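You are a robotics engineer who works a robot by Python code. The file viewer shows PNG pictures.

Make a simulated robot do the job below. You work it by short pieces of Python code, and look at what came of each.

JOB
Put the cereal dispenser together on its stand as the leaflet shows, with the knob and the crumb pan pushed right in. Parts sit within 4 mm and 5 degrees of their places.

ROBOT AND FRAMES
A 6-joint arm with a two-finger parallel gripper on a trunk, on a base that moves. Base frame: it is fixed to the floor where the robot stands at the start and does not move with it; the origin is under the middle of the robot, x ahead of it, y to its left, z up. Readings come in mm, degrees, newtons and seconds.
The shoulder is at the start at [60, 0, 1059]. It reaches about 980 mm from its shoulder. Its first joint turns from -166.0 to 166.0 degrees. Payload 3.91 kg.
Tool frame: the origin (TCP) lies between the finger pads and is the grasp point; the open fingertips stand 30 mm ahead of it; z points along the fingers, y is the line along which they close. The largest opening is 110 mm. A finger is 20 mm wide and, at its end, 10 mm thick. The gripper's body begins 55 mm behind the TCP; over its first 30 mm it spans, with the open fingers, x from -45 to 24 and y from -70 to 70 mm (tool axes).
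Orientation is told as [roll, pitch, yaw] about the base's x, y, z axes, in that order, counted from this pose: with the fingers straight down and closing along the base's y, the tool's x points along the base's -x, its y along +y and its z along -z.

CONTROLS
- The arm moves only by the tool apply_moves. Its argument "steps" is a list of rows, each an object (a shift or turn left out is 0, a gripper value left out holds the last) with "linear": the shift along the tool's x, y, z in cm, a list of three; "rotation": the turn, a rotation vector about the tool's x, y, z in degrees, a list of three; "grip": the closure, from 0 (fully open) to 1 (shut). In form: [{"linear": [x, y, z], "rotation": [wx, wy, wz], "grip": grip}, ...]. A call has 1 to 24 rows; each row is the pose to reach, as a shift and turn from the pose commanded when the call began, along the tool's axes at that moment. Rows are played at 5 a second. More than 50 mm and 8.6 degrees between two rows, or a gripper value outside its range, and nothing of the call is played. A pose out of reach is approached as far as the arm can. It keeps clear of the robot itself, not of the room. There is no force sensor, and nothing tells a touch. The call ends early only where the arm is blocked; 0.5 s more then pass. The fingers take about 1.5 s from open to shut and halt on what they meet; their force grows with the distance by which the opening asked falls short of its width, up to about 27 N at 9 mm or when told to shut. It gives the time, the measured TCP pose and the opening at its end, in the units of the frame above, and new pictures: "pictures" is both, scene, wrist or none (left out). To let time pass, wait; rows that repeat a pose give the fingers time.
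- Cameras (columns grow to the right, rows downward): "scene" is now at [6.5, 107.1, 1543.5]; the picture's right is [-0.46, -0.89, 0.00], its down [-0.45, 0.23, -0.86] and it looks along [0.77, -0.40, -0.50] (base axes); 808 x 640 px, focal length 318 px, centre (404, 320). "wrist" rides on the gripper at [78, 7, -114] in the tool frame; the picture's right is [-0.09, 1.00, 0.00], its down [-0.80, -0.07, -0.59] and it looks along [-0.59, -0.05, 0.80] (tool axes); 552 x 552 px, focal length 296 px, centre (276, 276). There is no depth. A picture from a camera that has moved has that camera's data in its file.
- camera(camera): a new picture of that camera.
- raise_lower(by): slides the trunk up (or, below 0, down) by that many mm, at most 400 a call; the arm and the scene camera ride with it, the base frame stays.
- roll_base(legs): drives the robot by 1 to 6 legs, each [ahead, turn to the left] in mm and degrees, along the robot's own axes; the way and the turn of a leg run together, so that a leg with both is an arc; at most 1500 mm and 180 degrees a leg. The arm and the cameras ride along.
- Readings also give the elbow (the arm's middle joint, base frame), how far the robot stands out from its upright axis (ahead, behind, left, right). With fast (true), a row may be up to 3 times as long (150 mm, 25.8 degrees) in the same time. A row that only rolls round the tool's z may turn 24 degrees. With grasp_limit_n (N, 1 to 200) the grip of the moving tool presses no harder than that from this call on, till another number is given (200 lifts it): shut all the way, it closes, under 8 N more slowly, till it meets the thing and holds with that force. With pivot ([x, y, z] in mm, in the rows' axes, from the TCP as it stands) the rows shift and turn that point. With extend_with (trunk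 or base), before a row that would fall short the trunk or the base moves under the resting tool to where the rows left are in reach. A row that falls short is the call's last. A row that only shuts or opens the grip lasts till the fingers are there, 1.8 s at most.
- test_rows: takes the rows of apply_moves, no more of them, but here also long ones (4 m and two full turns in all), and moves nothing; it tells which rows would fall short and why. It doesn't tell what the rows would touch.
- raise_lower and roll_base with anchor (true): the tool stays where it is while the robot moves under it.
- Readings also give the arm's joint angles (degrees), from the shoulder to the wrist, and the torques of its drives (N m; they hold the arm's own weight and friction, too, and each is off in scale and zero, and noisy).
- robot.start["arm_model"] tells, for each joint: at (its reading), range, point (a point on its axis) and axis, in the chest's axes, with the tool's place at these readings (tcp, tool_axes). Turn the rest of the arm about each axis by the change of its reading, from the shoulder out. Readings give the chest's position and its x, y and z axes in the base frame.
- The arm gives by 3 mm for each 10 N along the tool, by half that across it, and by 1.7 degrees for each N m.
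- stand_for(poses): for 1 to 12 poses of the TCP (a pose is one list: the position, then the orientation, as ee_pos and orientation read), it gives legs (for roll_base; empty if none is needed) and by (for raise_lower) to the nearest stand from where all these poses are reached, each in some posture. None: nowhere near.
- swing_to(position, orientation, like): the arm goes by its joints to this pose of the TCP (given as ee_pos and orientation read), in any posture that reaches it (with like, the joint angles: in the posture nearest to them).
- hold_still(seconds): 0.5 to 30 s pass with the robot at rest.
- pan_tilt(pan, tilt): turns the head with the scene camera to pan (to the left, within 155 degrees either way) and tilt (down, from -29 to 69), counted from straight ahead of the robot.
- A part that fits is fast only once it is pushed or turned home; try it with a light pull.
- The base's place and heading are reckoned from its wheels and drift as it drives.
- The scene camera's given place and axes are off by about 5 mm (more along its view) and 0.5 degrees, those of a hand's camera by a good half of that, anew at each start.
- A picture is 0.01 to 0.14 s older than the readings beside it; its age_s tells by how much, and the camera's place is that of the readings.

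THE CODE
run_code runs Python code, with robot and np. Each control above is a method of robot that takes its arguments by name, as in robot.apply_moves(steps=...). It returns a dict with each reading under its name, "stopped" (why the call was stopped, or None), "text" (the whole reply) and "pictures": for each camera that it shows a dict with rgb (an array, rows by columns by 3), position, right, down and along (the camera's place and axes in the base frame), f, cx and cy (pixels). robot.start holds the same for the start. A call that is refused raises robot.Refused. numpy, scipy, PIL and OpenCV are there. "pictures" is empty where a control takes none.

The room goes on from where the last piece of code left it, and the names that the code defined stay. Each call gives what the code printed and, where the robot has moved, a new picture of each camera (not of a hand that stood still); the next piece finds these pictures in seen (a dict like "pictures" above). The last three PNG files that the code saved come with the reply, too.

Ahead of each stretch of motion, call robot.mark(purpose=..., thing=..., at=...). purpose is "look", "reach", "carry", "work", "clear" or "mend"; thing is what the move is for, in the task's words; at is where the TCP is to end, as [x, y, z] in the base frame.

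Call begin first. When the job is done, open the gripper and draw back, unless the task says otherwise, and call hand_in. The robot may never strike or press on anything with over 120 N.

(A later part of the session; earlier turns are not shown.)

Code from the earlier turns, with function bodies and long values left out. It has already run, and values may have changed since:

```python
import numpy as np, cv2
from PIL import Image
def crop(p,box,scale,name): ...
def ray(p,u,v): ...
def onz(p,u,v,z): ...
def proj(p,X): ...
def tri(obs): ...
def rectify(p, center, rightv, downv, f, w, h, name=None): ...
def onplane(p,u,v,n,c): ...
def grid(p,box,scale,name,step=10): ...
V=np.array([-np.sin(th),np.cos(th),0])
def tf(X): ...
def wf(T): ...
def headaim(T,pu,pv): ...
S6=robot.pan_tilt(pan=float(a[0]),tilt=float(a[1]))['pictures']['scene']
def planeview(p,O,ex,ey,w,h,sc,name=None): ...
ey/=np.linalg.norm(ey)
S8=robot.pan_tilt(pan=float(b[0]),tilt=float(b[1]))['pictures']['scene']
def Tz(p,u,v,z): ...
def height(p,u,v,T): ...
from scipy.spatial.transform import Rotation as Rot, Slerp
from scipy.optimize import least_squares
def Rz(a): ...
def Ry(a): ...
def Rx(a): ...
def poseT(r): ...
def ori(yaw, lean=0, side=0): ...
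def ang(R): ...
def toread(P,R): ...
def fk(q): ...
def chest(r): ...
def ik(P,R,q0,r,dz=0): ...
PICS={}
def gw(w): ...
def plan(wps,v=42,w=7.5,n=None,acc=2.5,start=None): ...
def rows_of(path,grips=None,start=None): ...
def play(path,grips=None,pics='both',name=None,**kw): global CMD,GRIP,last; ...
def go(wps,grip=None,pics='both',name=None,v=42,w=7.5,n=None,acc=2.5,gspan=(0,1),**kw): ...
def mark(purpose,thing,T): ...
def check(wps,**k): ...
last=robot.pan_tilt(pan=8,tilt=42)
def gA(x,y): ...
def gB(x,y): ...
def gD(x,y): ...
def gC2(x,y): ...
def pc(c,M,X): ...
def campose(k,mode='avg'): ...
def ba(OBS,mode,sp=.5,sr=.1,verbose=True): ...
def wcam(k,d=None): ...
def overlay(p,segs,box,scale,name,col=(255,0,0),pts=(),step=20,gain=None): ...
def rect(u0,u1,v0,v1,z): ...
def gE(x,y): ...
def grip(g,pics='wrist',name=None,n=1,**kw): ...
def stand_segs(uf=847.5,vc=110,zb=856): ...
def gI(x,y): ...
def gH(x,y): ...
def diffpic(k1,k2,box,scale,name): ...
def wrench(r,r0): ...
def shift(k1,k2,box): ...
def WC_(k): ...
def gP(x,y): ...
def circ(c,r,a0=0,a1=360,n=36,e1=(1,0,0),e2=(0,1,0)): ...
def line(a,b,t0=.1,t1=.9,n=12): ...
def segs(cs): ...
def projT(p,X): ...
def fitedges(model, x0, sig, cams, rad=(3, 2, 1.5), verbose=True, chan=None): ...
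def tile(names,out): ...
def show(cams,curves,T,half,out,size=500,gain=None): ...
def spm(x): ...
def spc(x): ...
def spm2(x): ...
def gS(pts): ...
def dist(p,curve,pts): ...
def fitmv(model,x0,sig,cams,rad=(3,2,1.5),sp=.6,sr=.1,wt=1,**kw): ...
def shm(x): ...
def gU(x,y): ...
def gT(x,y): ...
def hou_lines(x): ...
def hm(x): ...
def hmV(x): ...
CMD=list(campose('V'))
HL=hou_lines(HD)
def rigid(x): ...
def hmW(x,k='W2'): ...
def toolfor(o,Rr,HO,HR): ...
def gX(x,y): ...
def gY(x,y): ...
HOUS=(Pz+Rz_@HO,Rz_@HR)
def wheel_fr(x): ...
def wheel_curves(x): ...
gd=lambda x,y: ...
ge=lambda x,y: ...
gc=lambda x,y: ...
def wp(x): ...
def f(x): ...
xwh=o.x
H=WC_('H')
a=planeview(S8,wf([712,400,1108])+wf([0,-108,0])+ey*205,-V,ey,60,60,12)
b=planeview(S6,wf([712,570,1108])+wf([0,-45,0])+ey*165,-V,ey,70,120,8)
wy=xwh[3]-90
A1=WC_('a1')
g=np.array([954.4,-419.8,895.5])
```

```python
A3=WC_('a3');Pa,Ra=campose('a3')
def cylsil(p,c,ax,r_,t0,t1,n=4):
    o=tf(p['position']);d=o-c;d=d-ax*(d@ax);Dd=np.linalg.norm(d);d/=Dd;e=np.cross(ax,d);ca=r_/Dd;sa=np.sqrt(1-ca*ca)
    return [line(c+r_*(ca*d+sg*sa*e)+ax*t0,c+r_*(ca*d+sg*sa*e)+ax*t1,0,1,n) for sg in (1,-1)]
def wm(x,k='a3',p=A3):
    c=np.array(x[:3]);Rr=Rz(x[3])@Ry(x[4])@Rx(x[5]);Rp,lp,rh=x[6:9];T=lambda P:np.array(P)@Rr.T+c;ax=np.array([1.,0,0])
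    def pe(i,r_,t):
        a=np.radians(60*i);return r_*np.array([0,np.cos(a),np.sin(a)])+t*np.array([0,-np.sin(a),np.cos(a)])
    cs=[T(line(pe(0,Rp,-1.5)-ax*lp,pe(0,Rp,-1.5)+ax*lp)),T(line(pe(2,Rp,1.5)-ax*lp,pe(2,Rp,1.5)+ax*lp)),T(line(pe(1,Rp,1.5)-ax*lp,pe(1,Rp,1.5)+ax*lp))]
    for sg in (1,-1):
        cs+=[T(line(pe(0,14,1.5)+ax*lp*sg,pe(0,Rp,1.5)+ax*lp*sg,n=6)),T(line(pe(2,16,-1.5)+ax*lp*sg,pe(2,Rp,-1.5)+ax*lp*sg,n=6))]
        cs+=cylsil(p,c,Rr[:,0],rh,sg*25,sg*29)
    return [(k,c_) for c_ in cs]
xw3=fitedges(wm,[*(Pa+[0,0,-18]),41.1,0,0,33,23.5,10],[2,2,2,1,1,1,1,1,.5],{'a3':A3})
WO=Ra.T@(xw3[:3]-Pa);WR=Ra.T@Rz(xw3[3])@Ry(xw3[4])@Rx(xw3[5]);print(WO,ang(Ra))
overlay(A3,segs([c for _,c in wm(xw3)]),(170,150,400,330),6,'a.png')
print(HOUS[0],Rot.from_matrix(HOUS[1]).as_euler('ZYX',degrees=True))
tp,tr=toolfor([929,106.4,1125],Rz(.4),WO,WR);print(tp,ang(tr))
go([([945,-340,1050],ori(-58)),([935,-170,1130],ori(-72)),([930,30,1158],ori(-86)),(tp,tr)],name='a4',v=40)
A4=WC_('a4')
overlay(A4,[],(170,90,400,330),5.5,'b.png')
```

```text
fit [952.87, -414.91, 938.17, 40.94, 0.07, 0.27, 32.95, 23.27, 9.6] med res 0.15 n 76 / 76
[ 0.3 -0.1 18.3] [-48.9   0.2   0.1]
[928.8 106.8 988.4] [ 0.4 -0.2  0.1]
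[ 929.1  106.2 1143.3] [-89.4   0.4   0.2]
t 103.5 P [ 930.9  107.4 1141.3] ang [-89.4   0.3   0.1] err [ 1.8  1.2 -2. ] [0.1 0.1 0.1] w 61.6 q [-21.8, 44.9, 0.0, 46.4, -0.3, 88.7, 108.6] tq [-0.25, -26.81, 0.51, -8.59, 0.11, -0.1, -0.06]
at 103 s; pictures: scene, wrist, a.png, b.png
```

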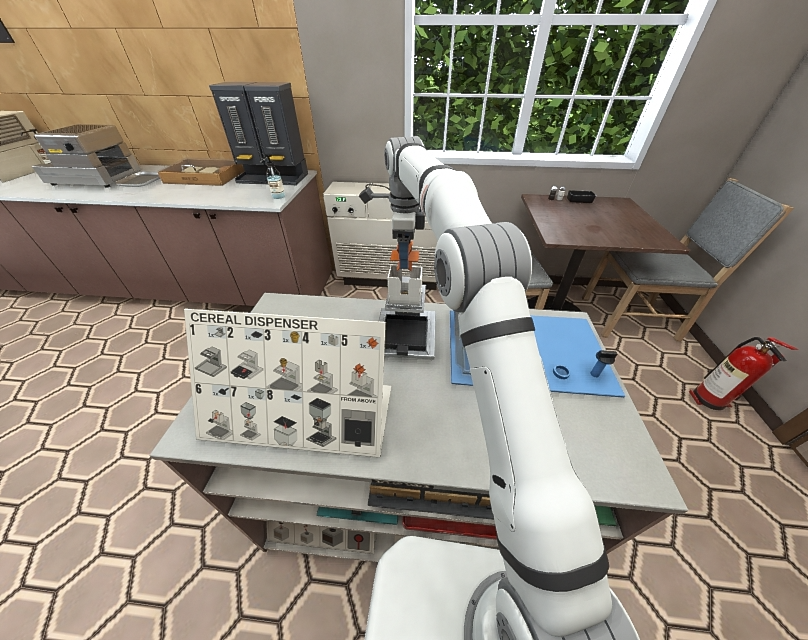

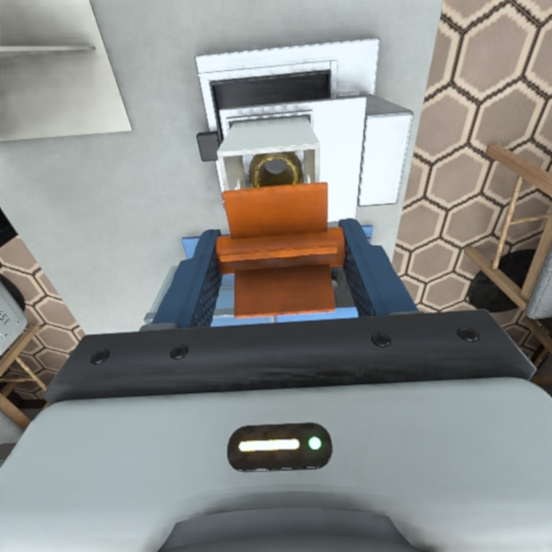

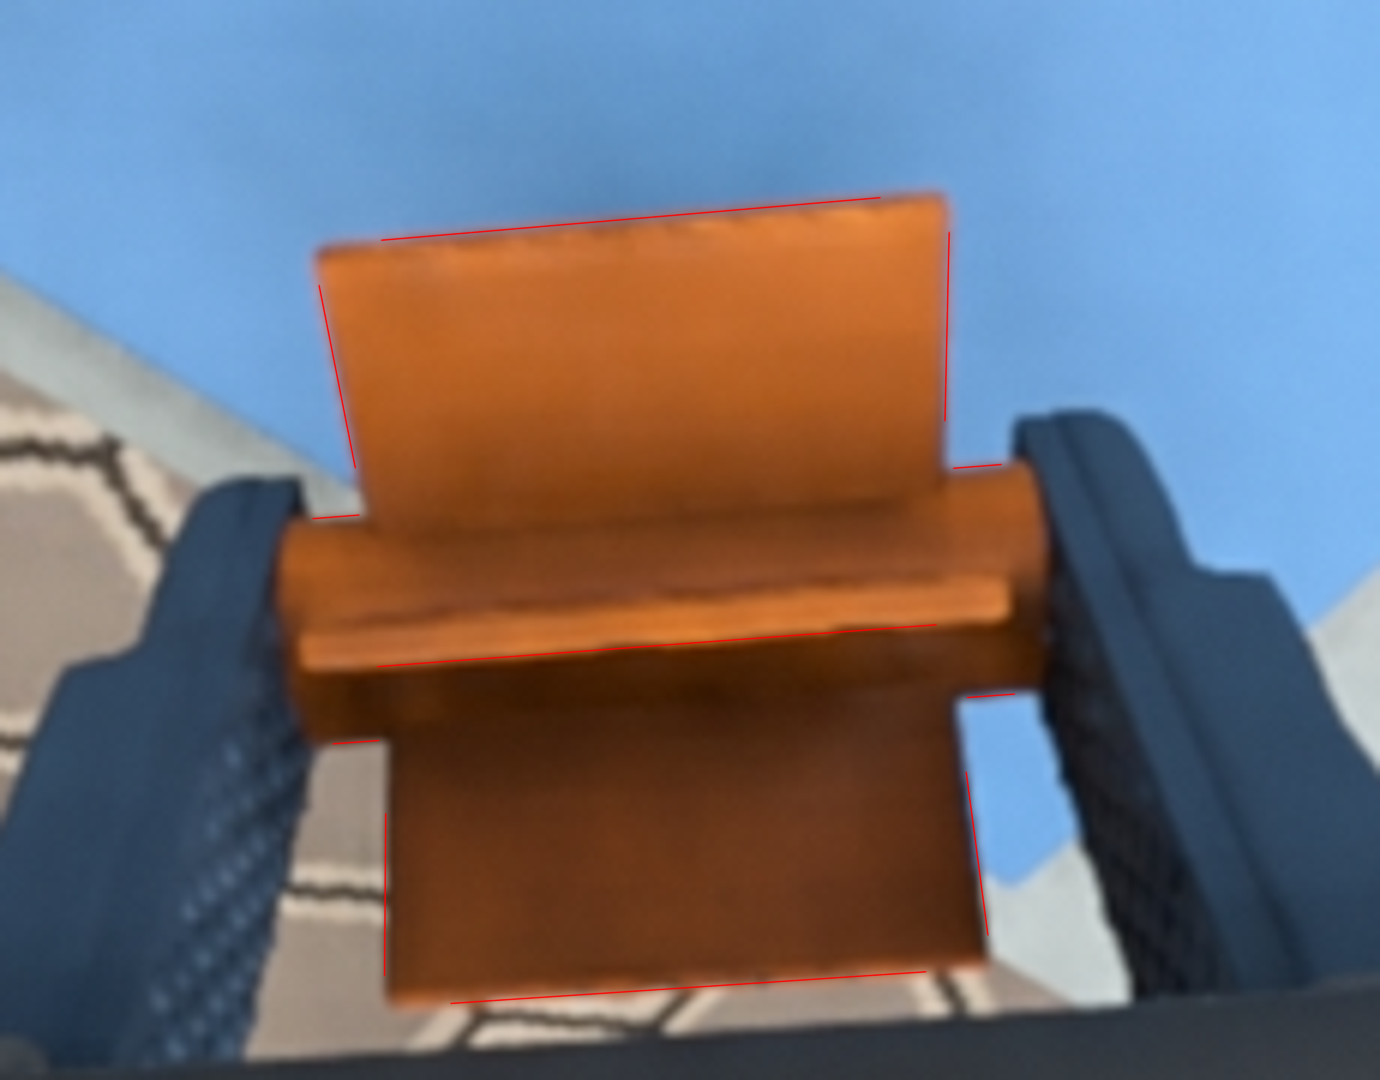

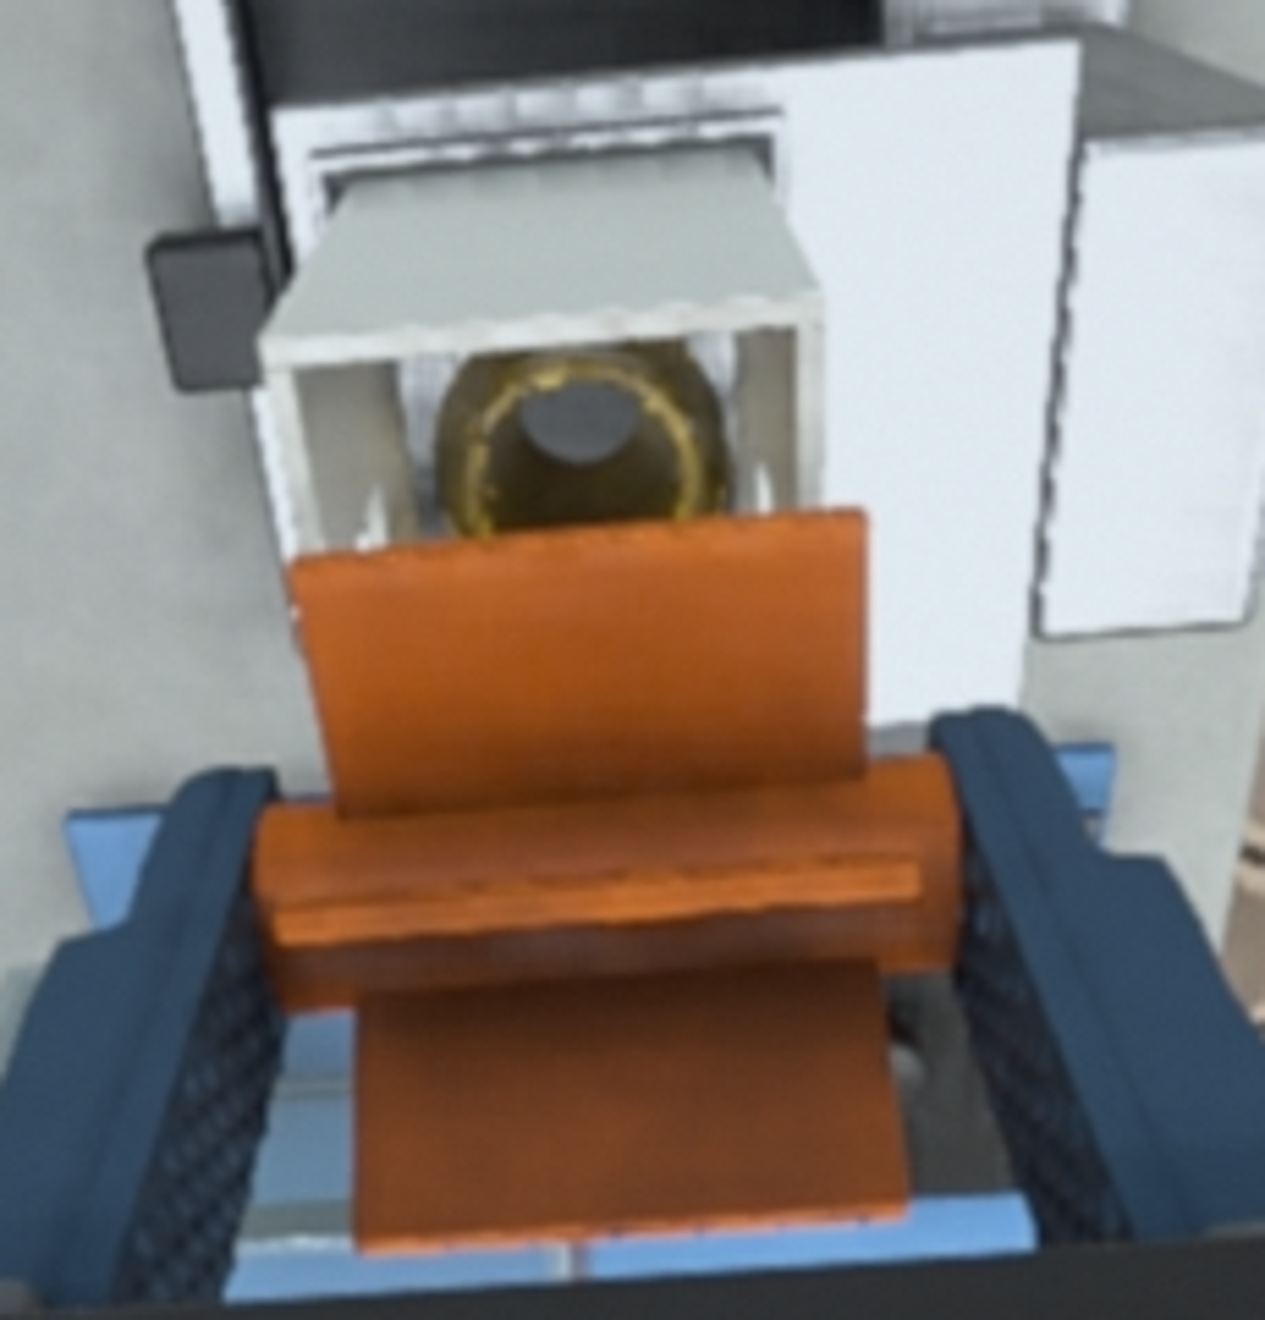

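```python
def houfit(k,names,x0=(929,106.4,988.4,.4),sig=(2,2,.7,1),extra=None):
    p=WC_(k)
    def m(x):
        Rr=Rz(x[3]);return [(k,HL[n]@Rr.T+x[:3]) for n in names]
    x=fitedges(m,x0,sig,{k:p},rad=(3,2,1.5));return x,m(x)
HL['ti_fl2']=line([-25.75,22,89.3],[-25.75,37,89.3],0,1,6);HL['ti_bl2']=line([25.75,22,89.3],[25.75,37,89.3],0,1,6)
xq,cv_=houfit('a4',['ti_l','ti_fl2','ti_bl2','v_fl','v_bl'])
Pq,Rq=campose('a4');print('wheel',Pq+Rq@WO)
overlay(A4,segs([c for _,c in cv_]),(190,100,350,210),8,'a.png')
tp,tr=toolfor([xq[0]-1,xq[1]-.8,1093],Rz(xq[3]),WO,WR)
go([(tp+[0,0,20],tr),(tp,tr)],v=10,name='a5')
A5=WC_('a5');xq5,cv_=houfit('a5',['ti_l','v_fl','v_bl'],x0=xq)
Pq,Rq=campose('a5');print('wheel',Pq+Rq@WO)
overlay(A5,segs([c for _,c in cv_]),(170,110,400,330),5.5,'b.png')
```

```text
fit [927.64, 105.14, 988.9, 0.27] med res 0.17 n 33 / 36
wheel [ 930.8  107.4 1123.3]
t 104.9 P [ 929.5  104.7 1108.5] ang [-89.8   0.3  -0. ] err [ 2.8  0.6 -2.8] [ 0.1  0.2 -0.2] w 61.6 q [-21.6, 44.1, 0.0, 53.0, -0.3, 82.9, 109.0] tq [-0.1, -27.11, 0.65, -8.93, -0.03, -0.06, -0.04]
fit [927.84, 105.79, 989.29, 0.28] med res 0.18 n 23 / 24
wheel [ 929.5  105.4 1091.3]
at 105 s; pictures: scene, wrist, a.png, b.png
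```

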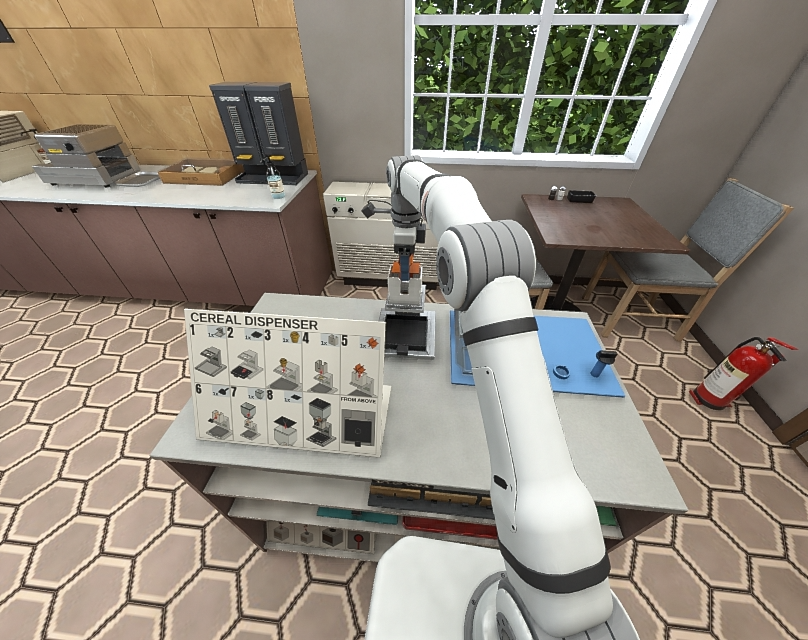

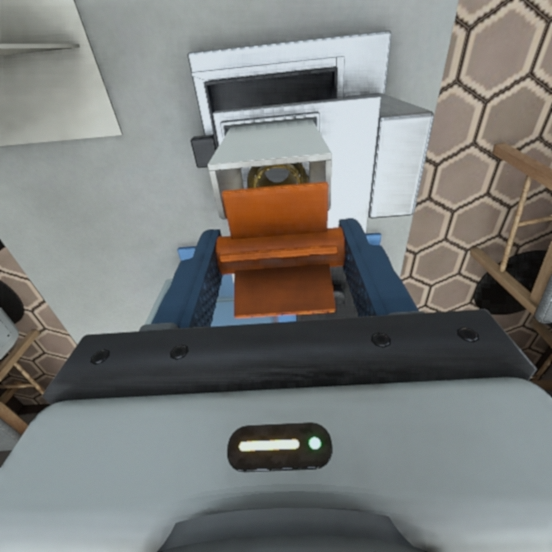

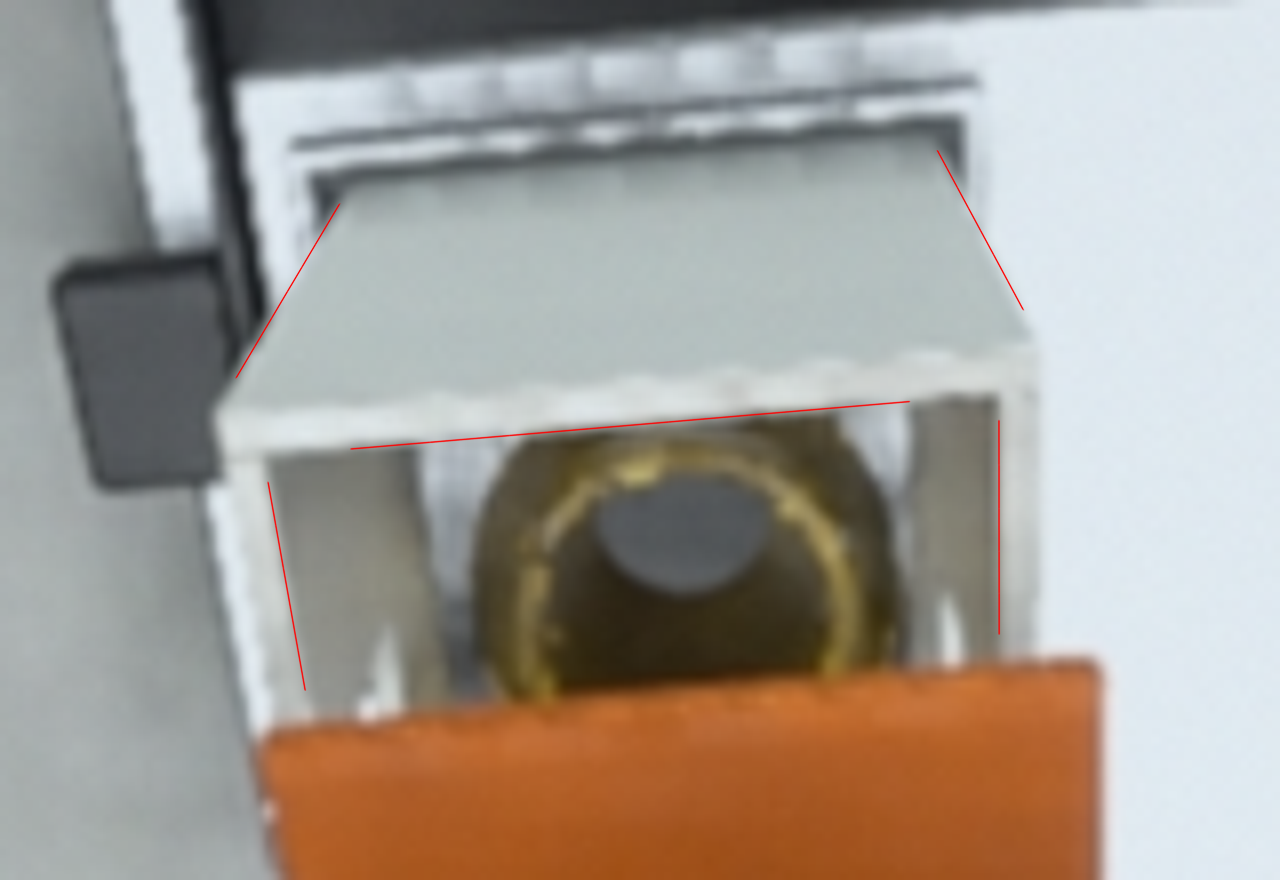

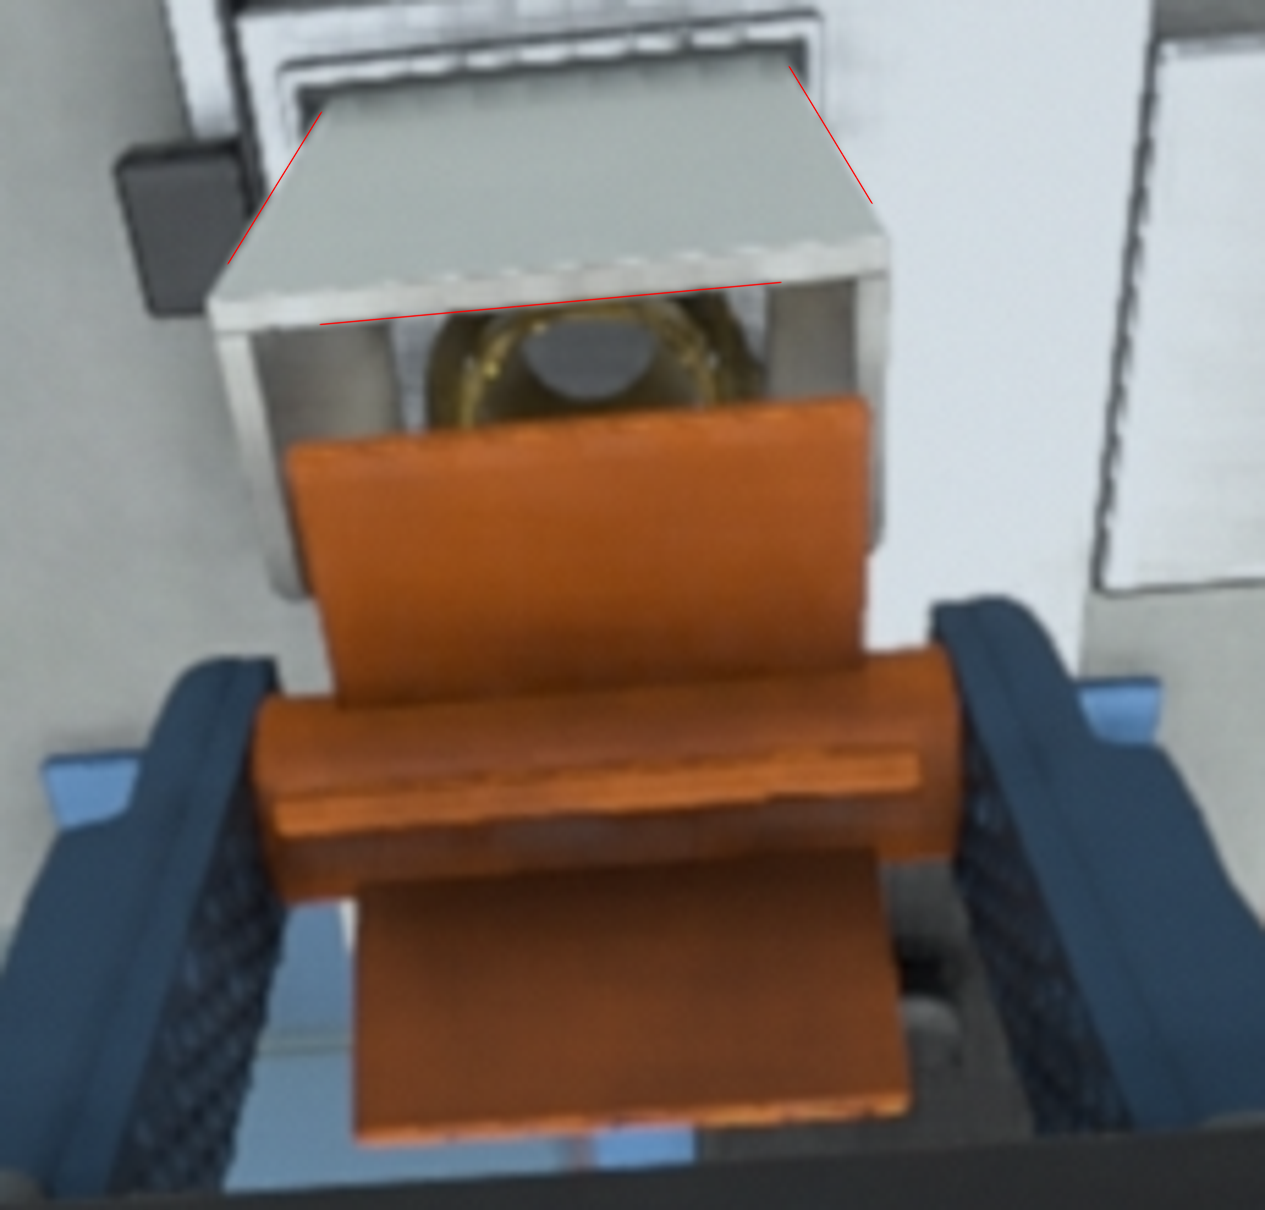

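```python
c0=CMD[0].copy();Rc=CMD[1]
go([(c0+[-1.2,.4,-5],Rc),(c0+[-1.2,.4,-54.5],Rc)],v=9,name='a6')
A6=WC_('a6');xq6,cv_=houfit('a6',['ti_l','v_fl','v_bl'],x0=xq5)
Pq,Rq=campose('a6');print('wheel',Pq+Rq@WO,wrench(PICS['a6']['r'],PICS['a5']['r']))
overlay(A6,segs([c for _,c in cv_]),(150,110,410,330),5.5,'b.png')
```

```text
t 106.8 P [ 927.6  105.2 1058. ] ang [-89.8   0.3   0.1] err [2.1 0.6 1.2] [ 0.1  0.1 -0.2] w 61.6 q [-21.7, 44.8, 0.0, 59.8, -0.3, 75.5, 109.1] tq [-0.11, -25.84, 0.51, -9.26, 0.0, -0.04, 0.06]
fit [927.48, 105.07, 988.28, 0.12] med res 0.15 n 23 / 24
wheel [ 928.   105.5 1039.1] ('F', [-1.7, -0.7, 0.6], 'M', [0.15, -0.34, 0.1])
at 107 s; pictures: scene, wrist, b.png
```

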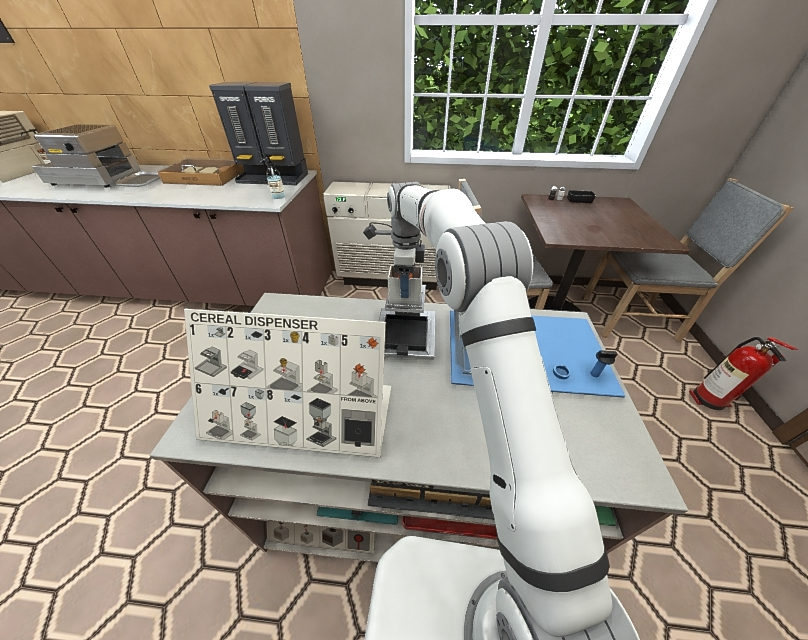

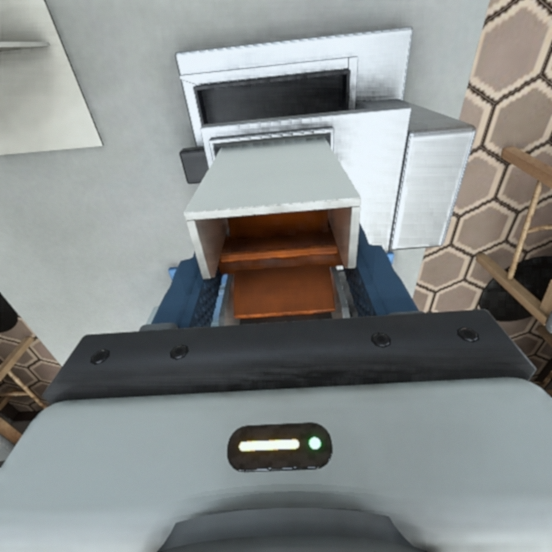

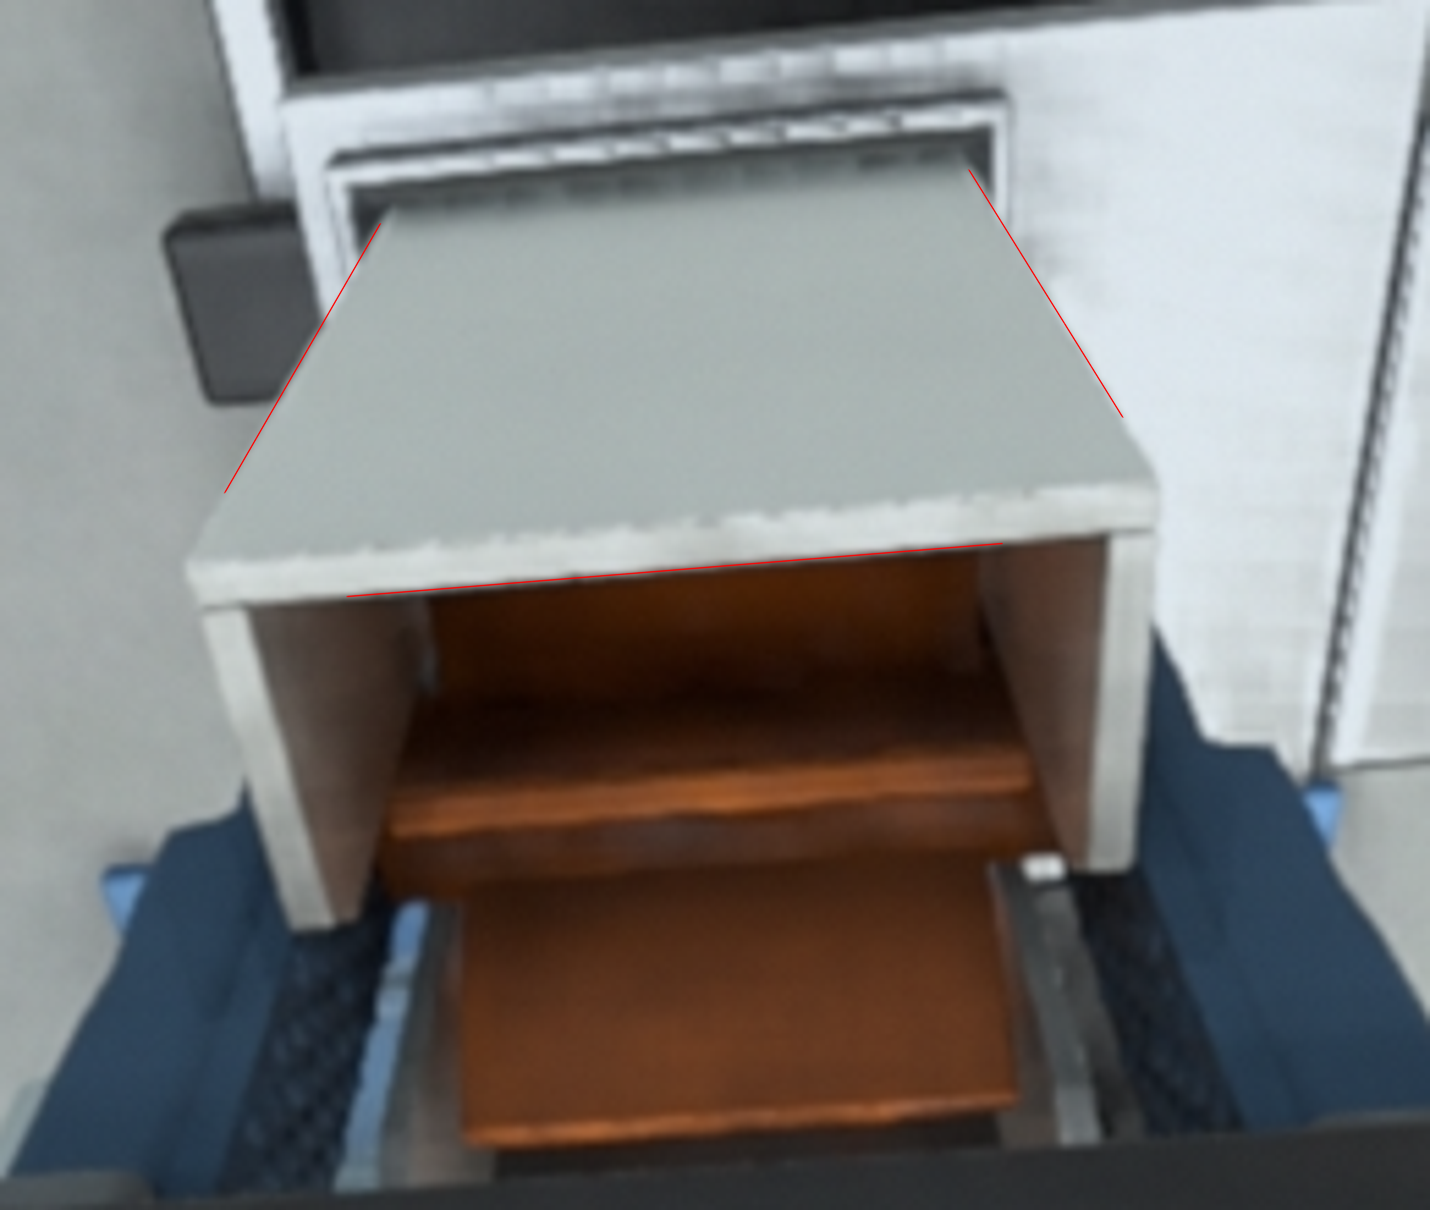

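```python
c0=CMD[0].copy();Rc=CMD[1]
play([(c0+[-.2,-.2,-2],Rc),(c0+[-.3,-.3,-3.5],Rc)],name='a7')
Pq,Rq=campose('a7');print('wheel',Pq+Rq@WO,wrench(PICS['a7']['r'],PICS['a6']['r']))
xq7,cv_=houfit('a7',['ti_l','v_fl','v_bl'],x0=xq6)
cams={k:WC_(k) for k in ['Q','R3','R5']};show(cams,[],[834.5,-419.5,905],48,'a.png',600,gain=.6)
cams={k:WC_(k) for k in ['a1','a3','W2']};show(cams,[],[834.5,-419.5,915],40,'b.png',600,gain=.6)
```

```text
t 107.5 P [ 927.1  104.  1057.1] ang [-89.7   0.2   0.1] err [ 1.9 -0.2  3.8] [ 0.2  0.1 -0.2] w 61.6 q [-21.7, 44.6, 0.0, 60.2, -0.3, 75.2, 109.1] tq [-0.55, -22.07, 0.48, -5.59, -0.04, 0.26, 0.09]
wheel [ 927.3  104.6 1038.8] ('F', [3.7, 0.6, 7.1], 'M', [0.03, 0.47, 0.03])
fit [927.94, 104.35, 988.09, 0.32] med res 0.13 n 22 / 24
at 108 s; pictures: scene, wrist, a.png, b.png
```

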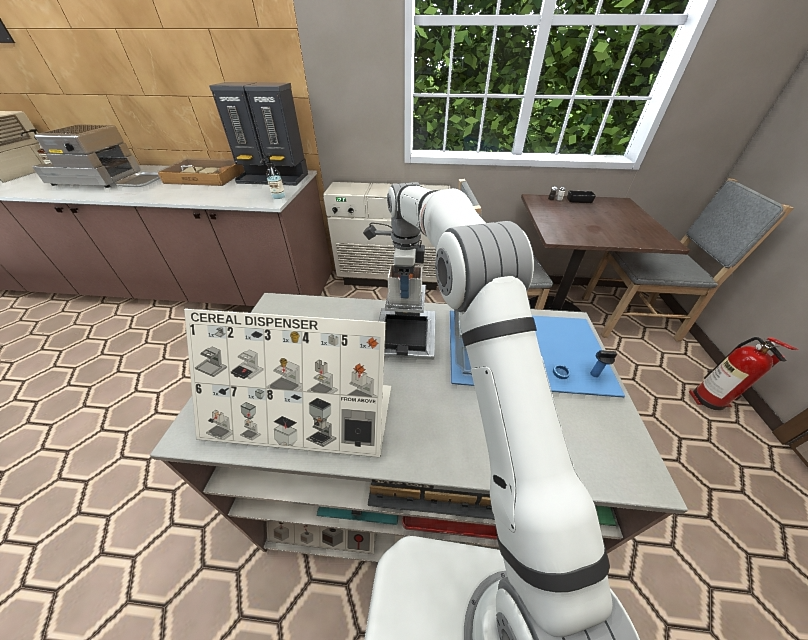

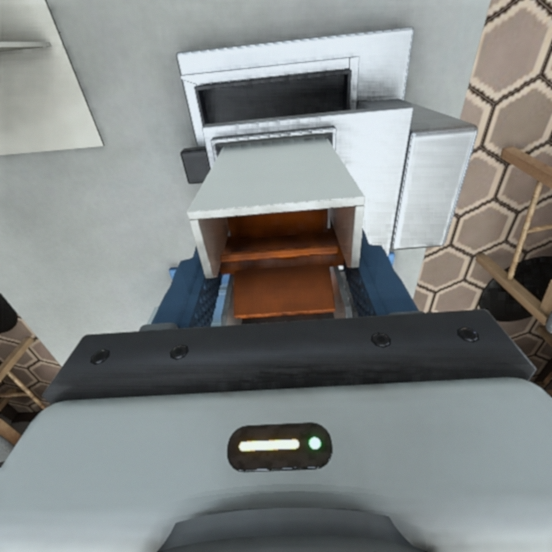

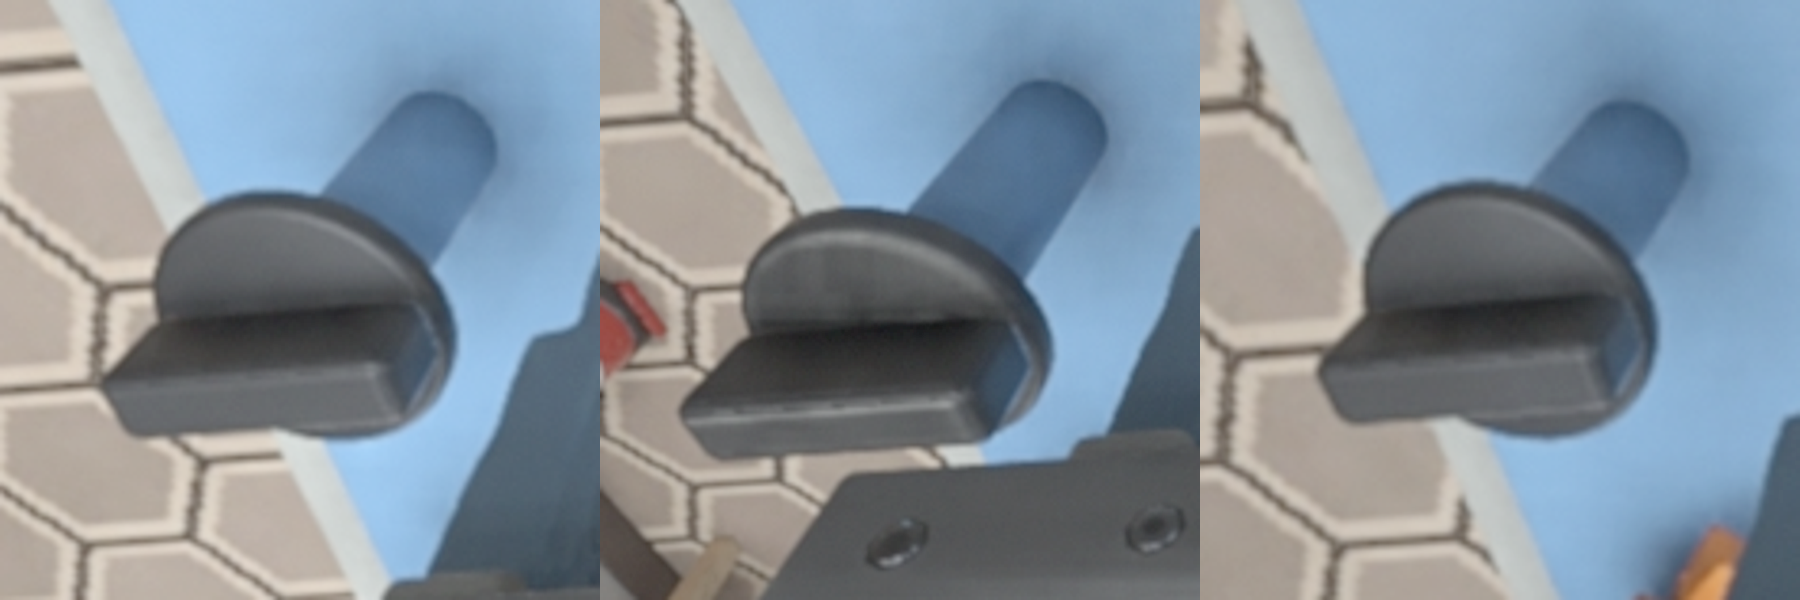

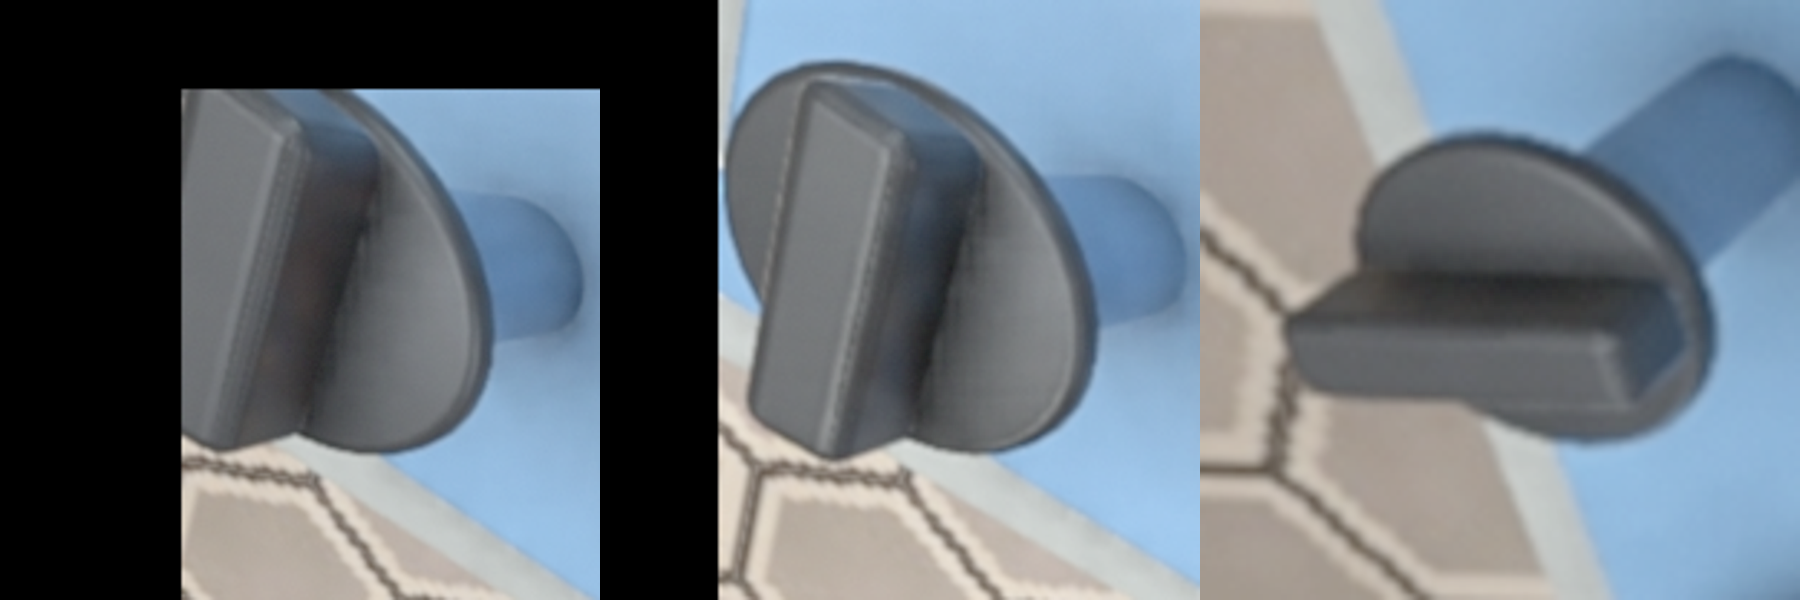

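```python
cams={k:WC_(k) for k in ['Q','R3','R5','a3','W2','A','B']}
def sc_(k,T,half,size,pts,off=0):
    p=cams[k];q=projT(p,[T])[0];d=(wf(T)-p['position'])@p['along'];h=int(half*p['f']/d)
    return (np.array(pts,float)-[off,0])/(size/(2*h))+[int(q[0])-h,int(q[1])-h]
T1=[834.5,-419.5,905];T2=[834.5,-419.5,915]
KP={'Q':dict(disc=sc_('Q',T1,48,600,[(155,290),(185,225),(270,190),(350,208),(420,258),(456,345),(425,415),(350,438)]),
        top={(-1,-1):(103,382),(1,-1):(128,437),(1,1):(405,420),(-1,1):(383,366)},base={(-1,1):(415,300),(1,1):(440,360),(-1,-1):(160,322)},off=0,T=T1,h=48),
    'R3':dict(disc=sc_('R3',T1,48,600,[(744,295),(775,238),(865,207),(950,225),(1015,272),(1053,355),(1035,405)],600),
        top={(-1,-1):(680,410),(1,-1):(712,458),(1,1):(988,440),(-1,1):(960,398)},base={(-1,1):(1010,318),(1,1):(1035,368),(-1,-1):(750,335)},off=600,T=T1,h=48),
    'R5':dict(disc=sc_('R5',T1,48,600,[(1365,290),(1395,215),(1480,181),(1560,200),(1625,255),(1657,340),(1625,410),(1545,437)],1200),
        top={(-1,-1):(1317,366),(1,-1):(1342,423),(1,1):(1618,403),(-1,1):(1598,345)},base={(-1,1):(1625,293),(1,1):(1645,355),(-1,-1):(1372,312)},off=1200,T=T1,h=48),
    'a3':dict(disc=sc_('a3',T2,40,600,[(725,165),(750,95),(835,60),(930,85),(1020,150),(1075,235),(1098,340),(1065,420),(985,452),(745,270)],600),
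        top={(-1,1):(806,86),(1,1):(905,138),(1,-1):(830,461),(-1,-1):(746,412)},base={(1,1):(985,160),(1,-1):(915,435)},off=600,T=T2,h=40)}
def knobpts(x):
    u,v,yaw,rd,zd,td,zt,hl,ht=x;Rr=Rz(yaw);return lambda sx,sy,z:Rr@[sx*ht,sy*hl,0]+[u,v,z]
def f(x):
    u,v,yaw,rd,zd,td,zt,hl,ht=x;Kp=knobpts(x);out=[]
    for k,d in KP.items():
        p=cams[k];q=np.vstack([projT(p,circ([u,v,z],r_,0,360,90)) for z,r_ in [(zd,rd-1),(zd-1,rd),(zd-td+1,rd),(zd-td,rd-1)]]).astype(np.float32)
        hull=cv2.convexHull(q)
        out+=[cv2.pointPolygonTest(hull,(float(a),float(b)),True) for a,b in d['disc']]
        for nm,z in (('top',zt),('base',zd)):
            for (sx,sy),uv in d[nm].items(): out+=list((projT(p,[Kp(sx,sy,z)])[0]-sc_(k,d['T'],d['h'],600,[uv],d['off'])[0])*.7)
    return np.array(out+[(td-5)*.3])
o=least_squares(f,[834.5,-419.5,0,21,912,5,930,19,5],diff_step=None,x_scale=1,method='trf',jac=lambda x:np.stack([(f(x+.05*e)-f(x-.05*e))/.1 for e in np.eye(9)],1));xk=o.x;print(xk,np.abs(o.fun).mean())
def knobcurves(x):
    u,v,yaw,rd,zd,td,zt,hl,ht=x;Kp=knobpts(x);cs=[circ([u,v,zd],rd),circ([u,v,zd-td],rd),circ([u,v,846],10)]
    for z in (zd,zt): cs.append(np.array([Kp(-1,-1,z),Kp(1,-1,z),Kp(1,1,z),Kp(-1,1,z),Kp(-1,-1,z)]))
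    return cs
show({k:cams[k] for k in ['R3','a3','B']},[(None,c) for c in knobcurves(xk)],T1,48,'a.png',600,gain=.6)
```

```text
[ 834.7 -415.5   -0.6   21.3  915.8    6.6  932.6   19.7    4.7] 0.890235913133571
at 108 s; pictures: a.png
```

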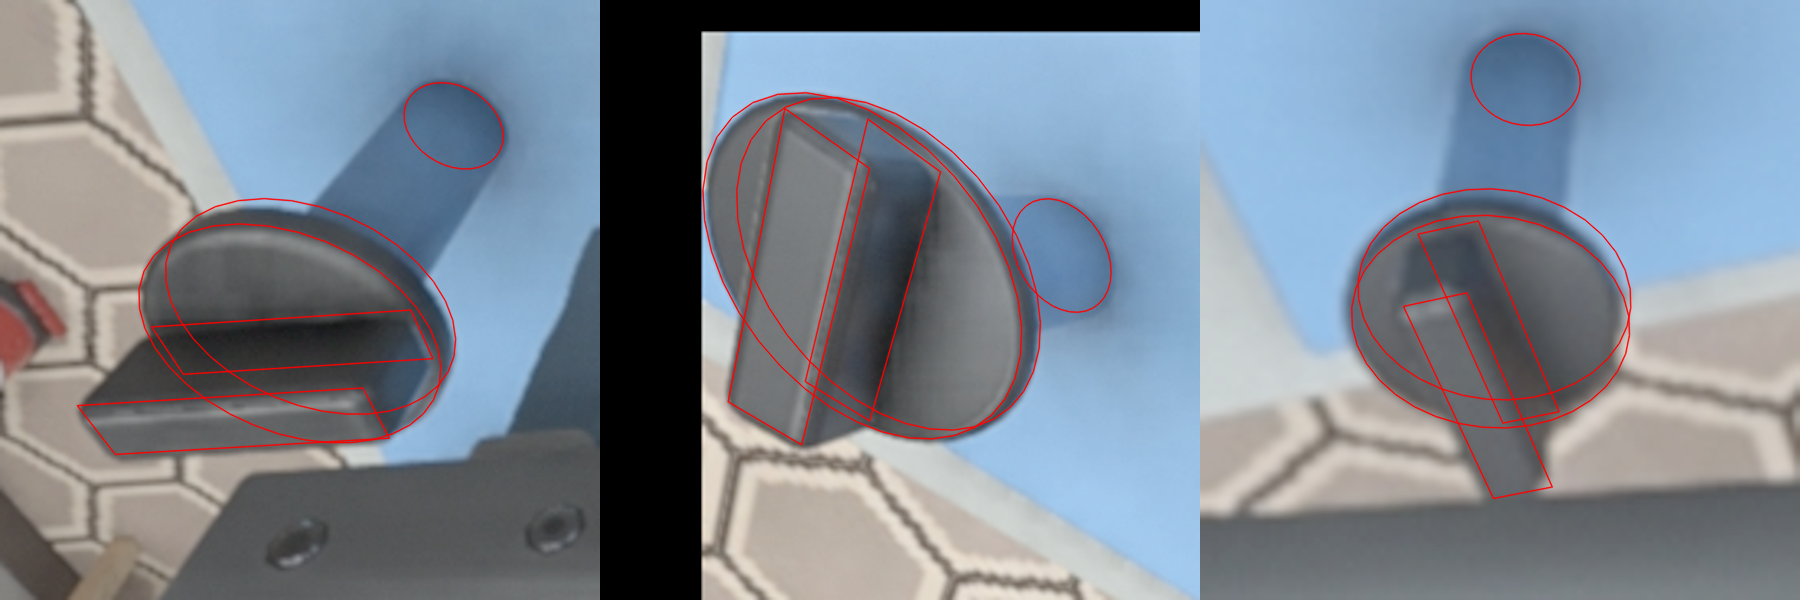

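```python
Rpick=ori(-0.6,60);Rins=ori(180.3,-30)
print(Rins[:,2]*100,Rins[:,0]*100)
q,e=ik(np.array([818,-415.6,941.7]),Rpick,[38,30,0,125,70,30,-90],last);print('pick',q,e)
for q0 in ([-27,20,0,80,-15,40,-150],[-27,20,0,80,-15,40,160]):
    for u in (800,872): print(u,ik(np.array([u,105,1060]),Rins,q0,last))
wps=[([927,104,1135],ori(-89.7)),([890,-60,1140],ori(-65,12)),([830,-280,1070],ori(-25,38)),([800,-405,985],ori(-3,57)),([800,-415.6,955],Rpick)]
check(wps)
rectify(PICS['a7']['scene'],wf([928,115,1130]),-V,None,3500,900,1000,'a.png');
```

```text
[ 50.    0.3 -86.6] [86.6  0.5 50. ]
pick [  37.6   36.3    0.   117.9  124.9   42.2 -155.7] 0.0
800 (array([ -30.7,   16.6,    0. ,  111.1,  -29.4,   28.5, -129. ]), 0.0)
872 (array([ -27. ,   24.6,    0. ,   98.7,  -23.4,   31.1, -138.3]), 0.0)
800 (array([-22.6,  14.6,   0. , 117.8,  22.8,  13. , 172. ]), 60.1)
872 (array([-20. ,  22.5,   0. , 105.3,  20. ,  18. , 172. ]), 59.0)
[[ 925.6  104.2 1061.6  -21.6   44.6   59.5   -0.5   75.9  108.8    0. ]
 [ 926.4  104.2 1086.7  -21.6   44.2   56.3   -0.3   79.5  108.8    0. ]
 [ 927.   104.1 1126.3  -21.5   44.1   50.4   -0.1   85.5  108.7    0. ]
 [ 924.    89.9 1137.   -21.2   42.6   51.4   -2.6   86.2  103.3    0. ]
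 [ 915.2   50.  1138.6  -19.    38.3   58.9   -5.5   82.7   95.7    0. ]
 [ 906.1    9.3 1139.4  -16.4   34.4   65.6   -7.9   79.2   89.1    0. ]
 [ 896.8  -31.4 1139.9  -13.6   31.    71.5  -10.2   75.7   82.5    0. ]
 [ 887.2  -71.  1139.8  -10.9   27.4   77.7  -13.1   70.8   75.5    0. ]
 [ 877.7 -107.5 1135.6   -8.3   23.4   85.1  -16.4   63.1   69.3    0. ]
 [ 868.  -142.9 1127.2   -5.3   20.1   92.3  -19.5   54.6   63.4    0. ]
 [ 858.2 -177.4 1115.5   -1.9   17.3   99.2  -22.4   45.3   57.5    0. ]
 [ 848.6 -211.2 1101.5    2.1   15.4  105.4  -25.1   35.5   51.5    0. ]
 [ 839.3 -244.5 1086.4    6.6   14.3  110.9  -27.4   25.3   44.8    0. ]
 [ 830.6 -277.7 1071.    11.6   14.2  115.4  -27.6   14.9   35.8    0. ]
 [ 821.1 -312.9 1054.7   18.2   15.   119.4   19.1    3.3  -19.3    0. ]
 [ 811.3 -348.7 1035.6   25.2   17.6  121.8  -61.2  -11.9   52.1    0. ]
 [ 803.2 -381.4 1012.3   31.8   22.1  122.4  -57.6  -24.5   39.2    0. ]
 [ 800.  -404.3  986.1   36.7   27.8  121.5  -58.4  -35.3   31.3    0. ]
 [ 800.  -413.4  963.1   38.6   32.1  120.7  -57.4  -40.9   26.6    0. ]
 [ 800.  -415.6  955.    39.1   33.6  120.4  -57.   -42.6   25.1    0. ]]
at 108 s; pictures: a.png
```

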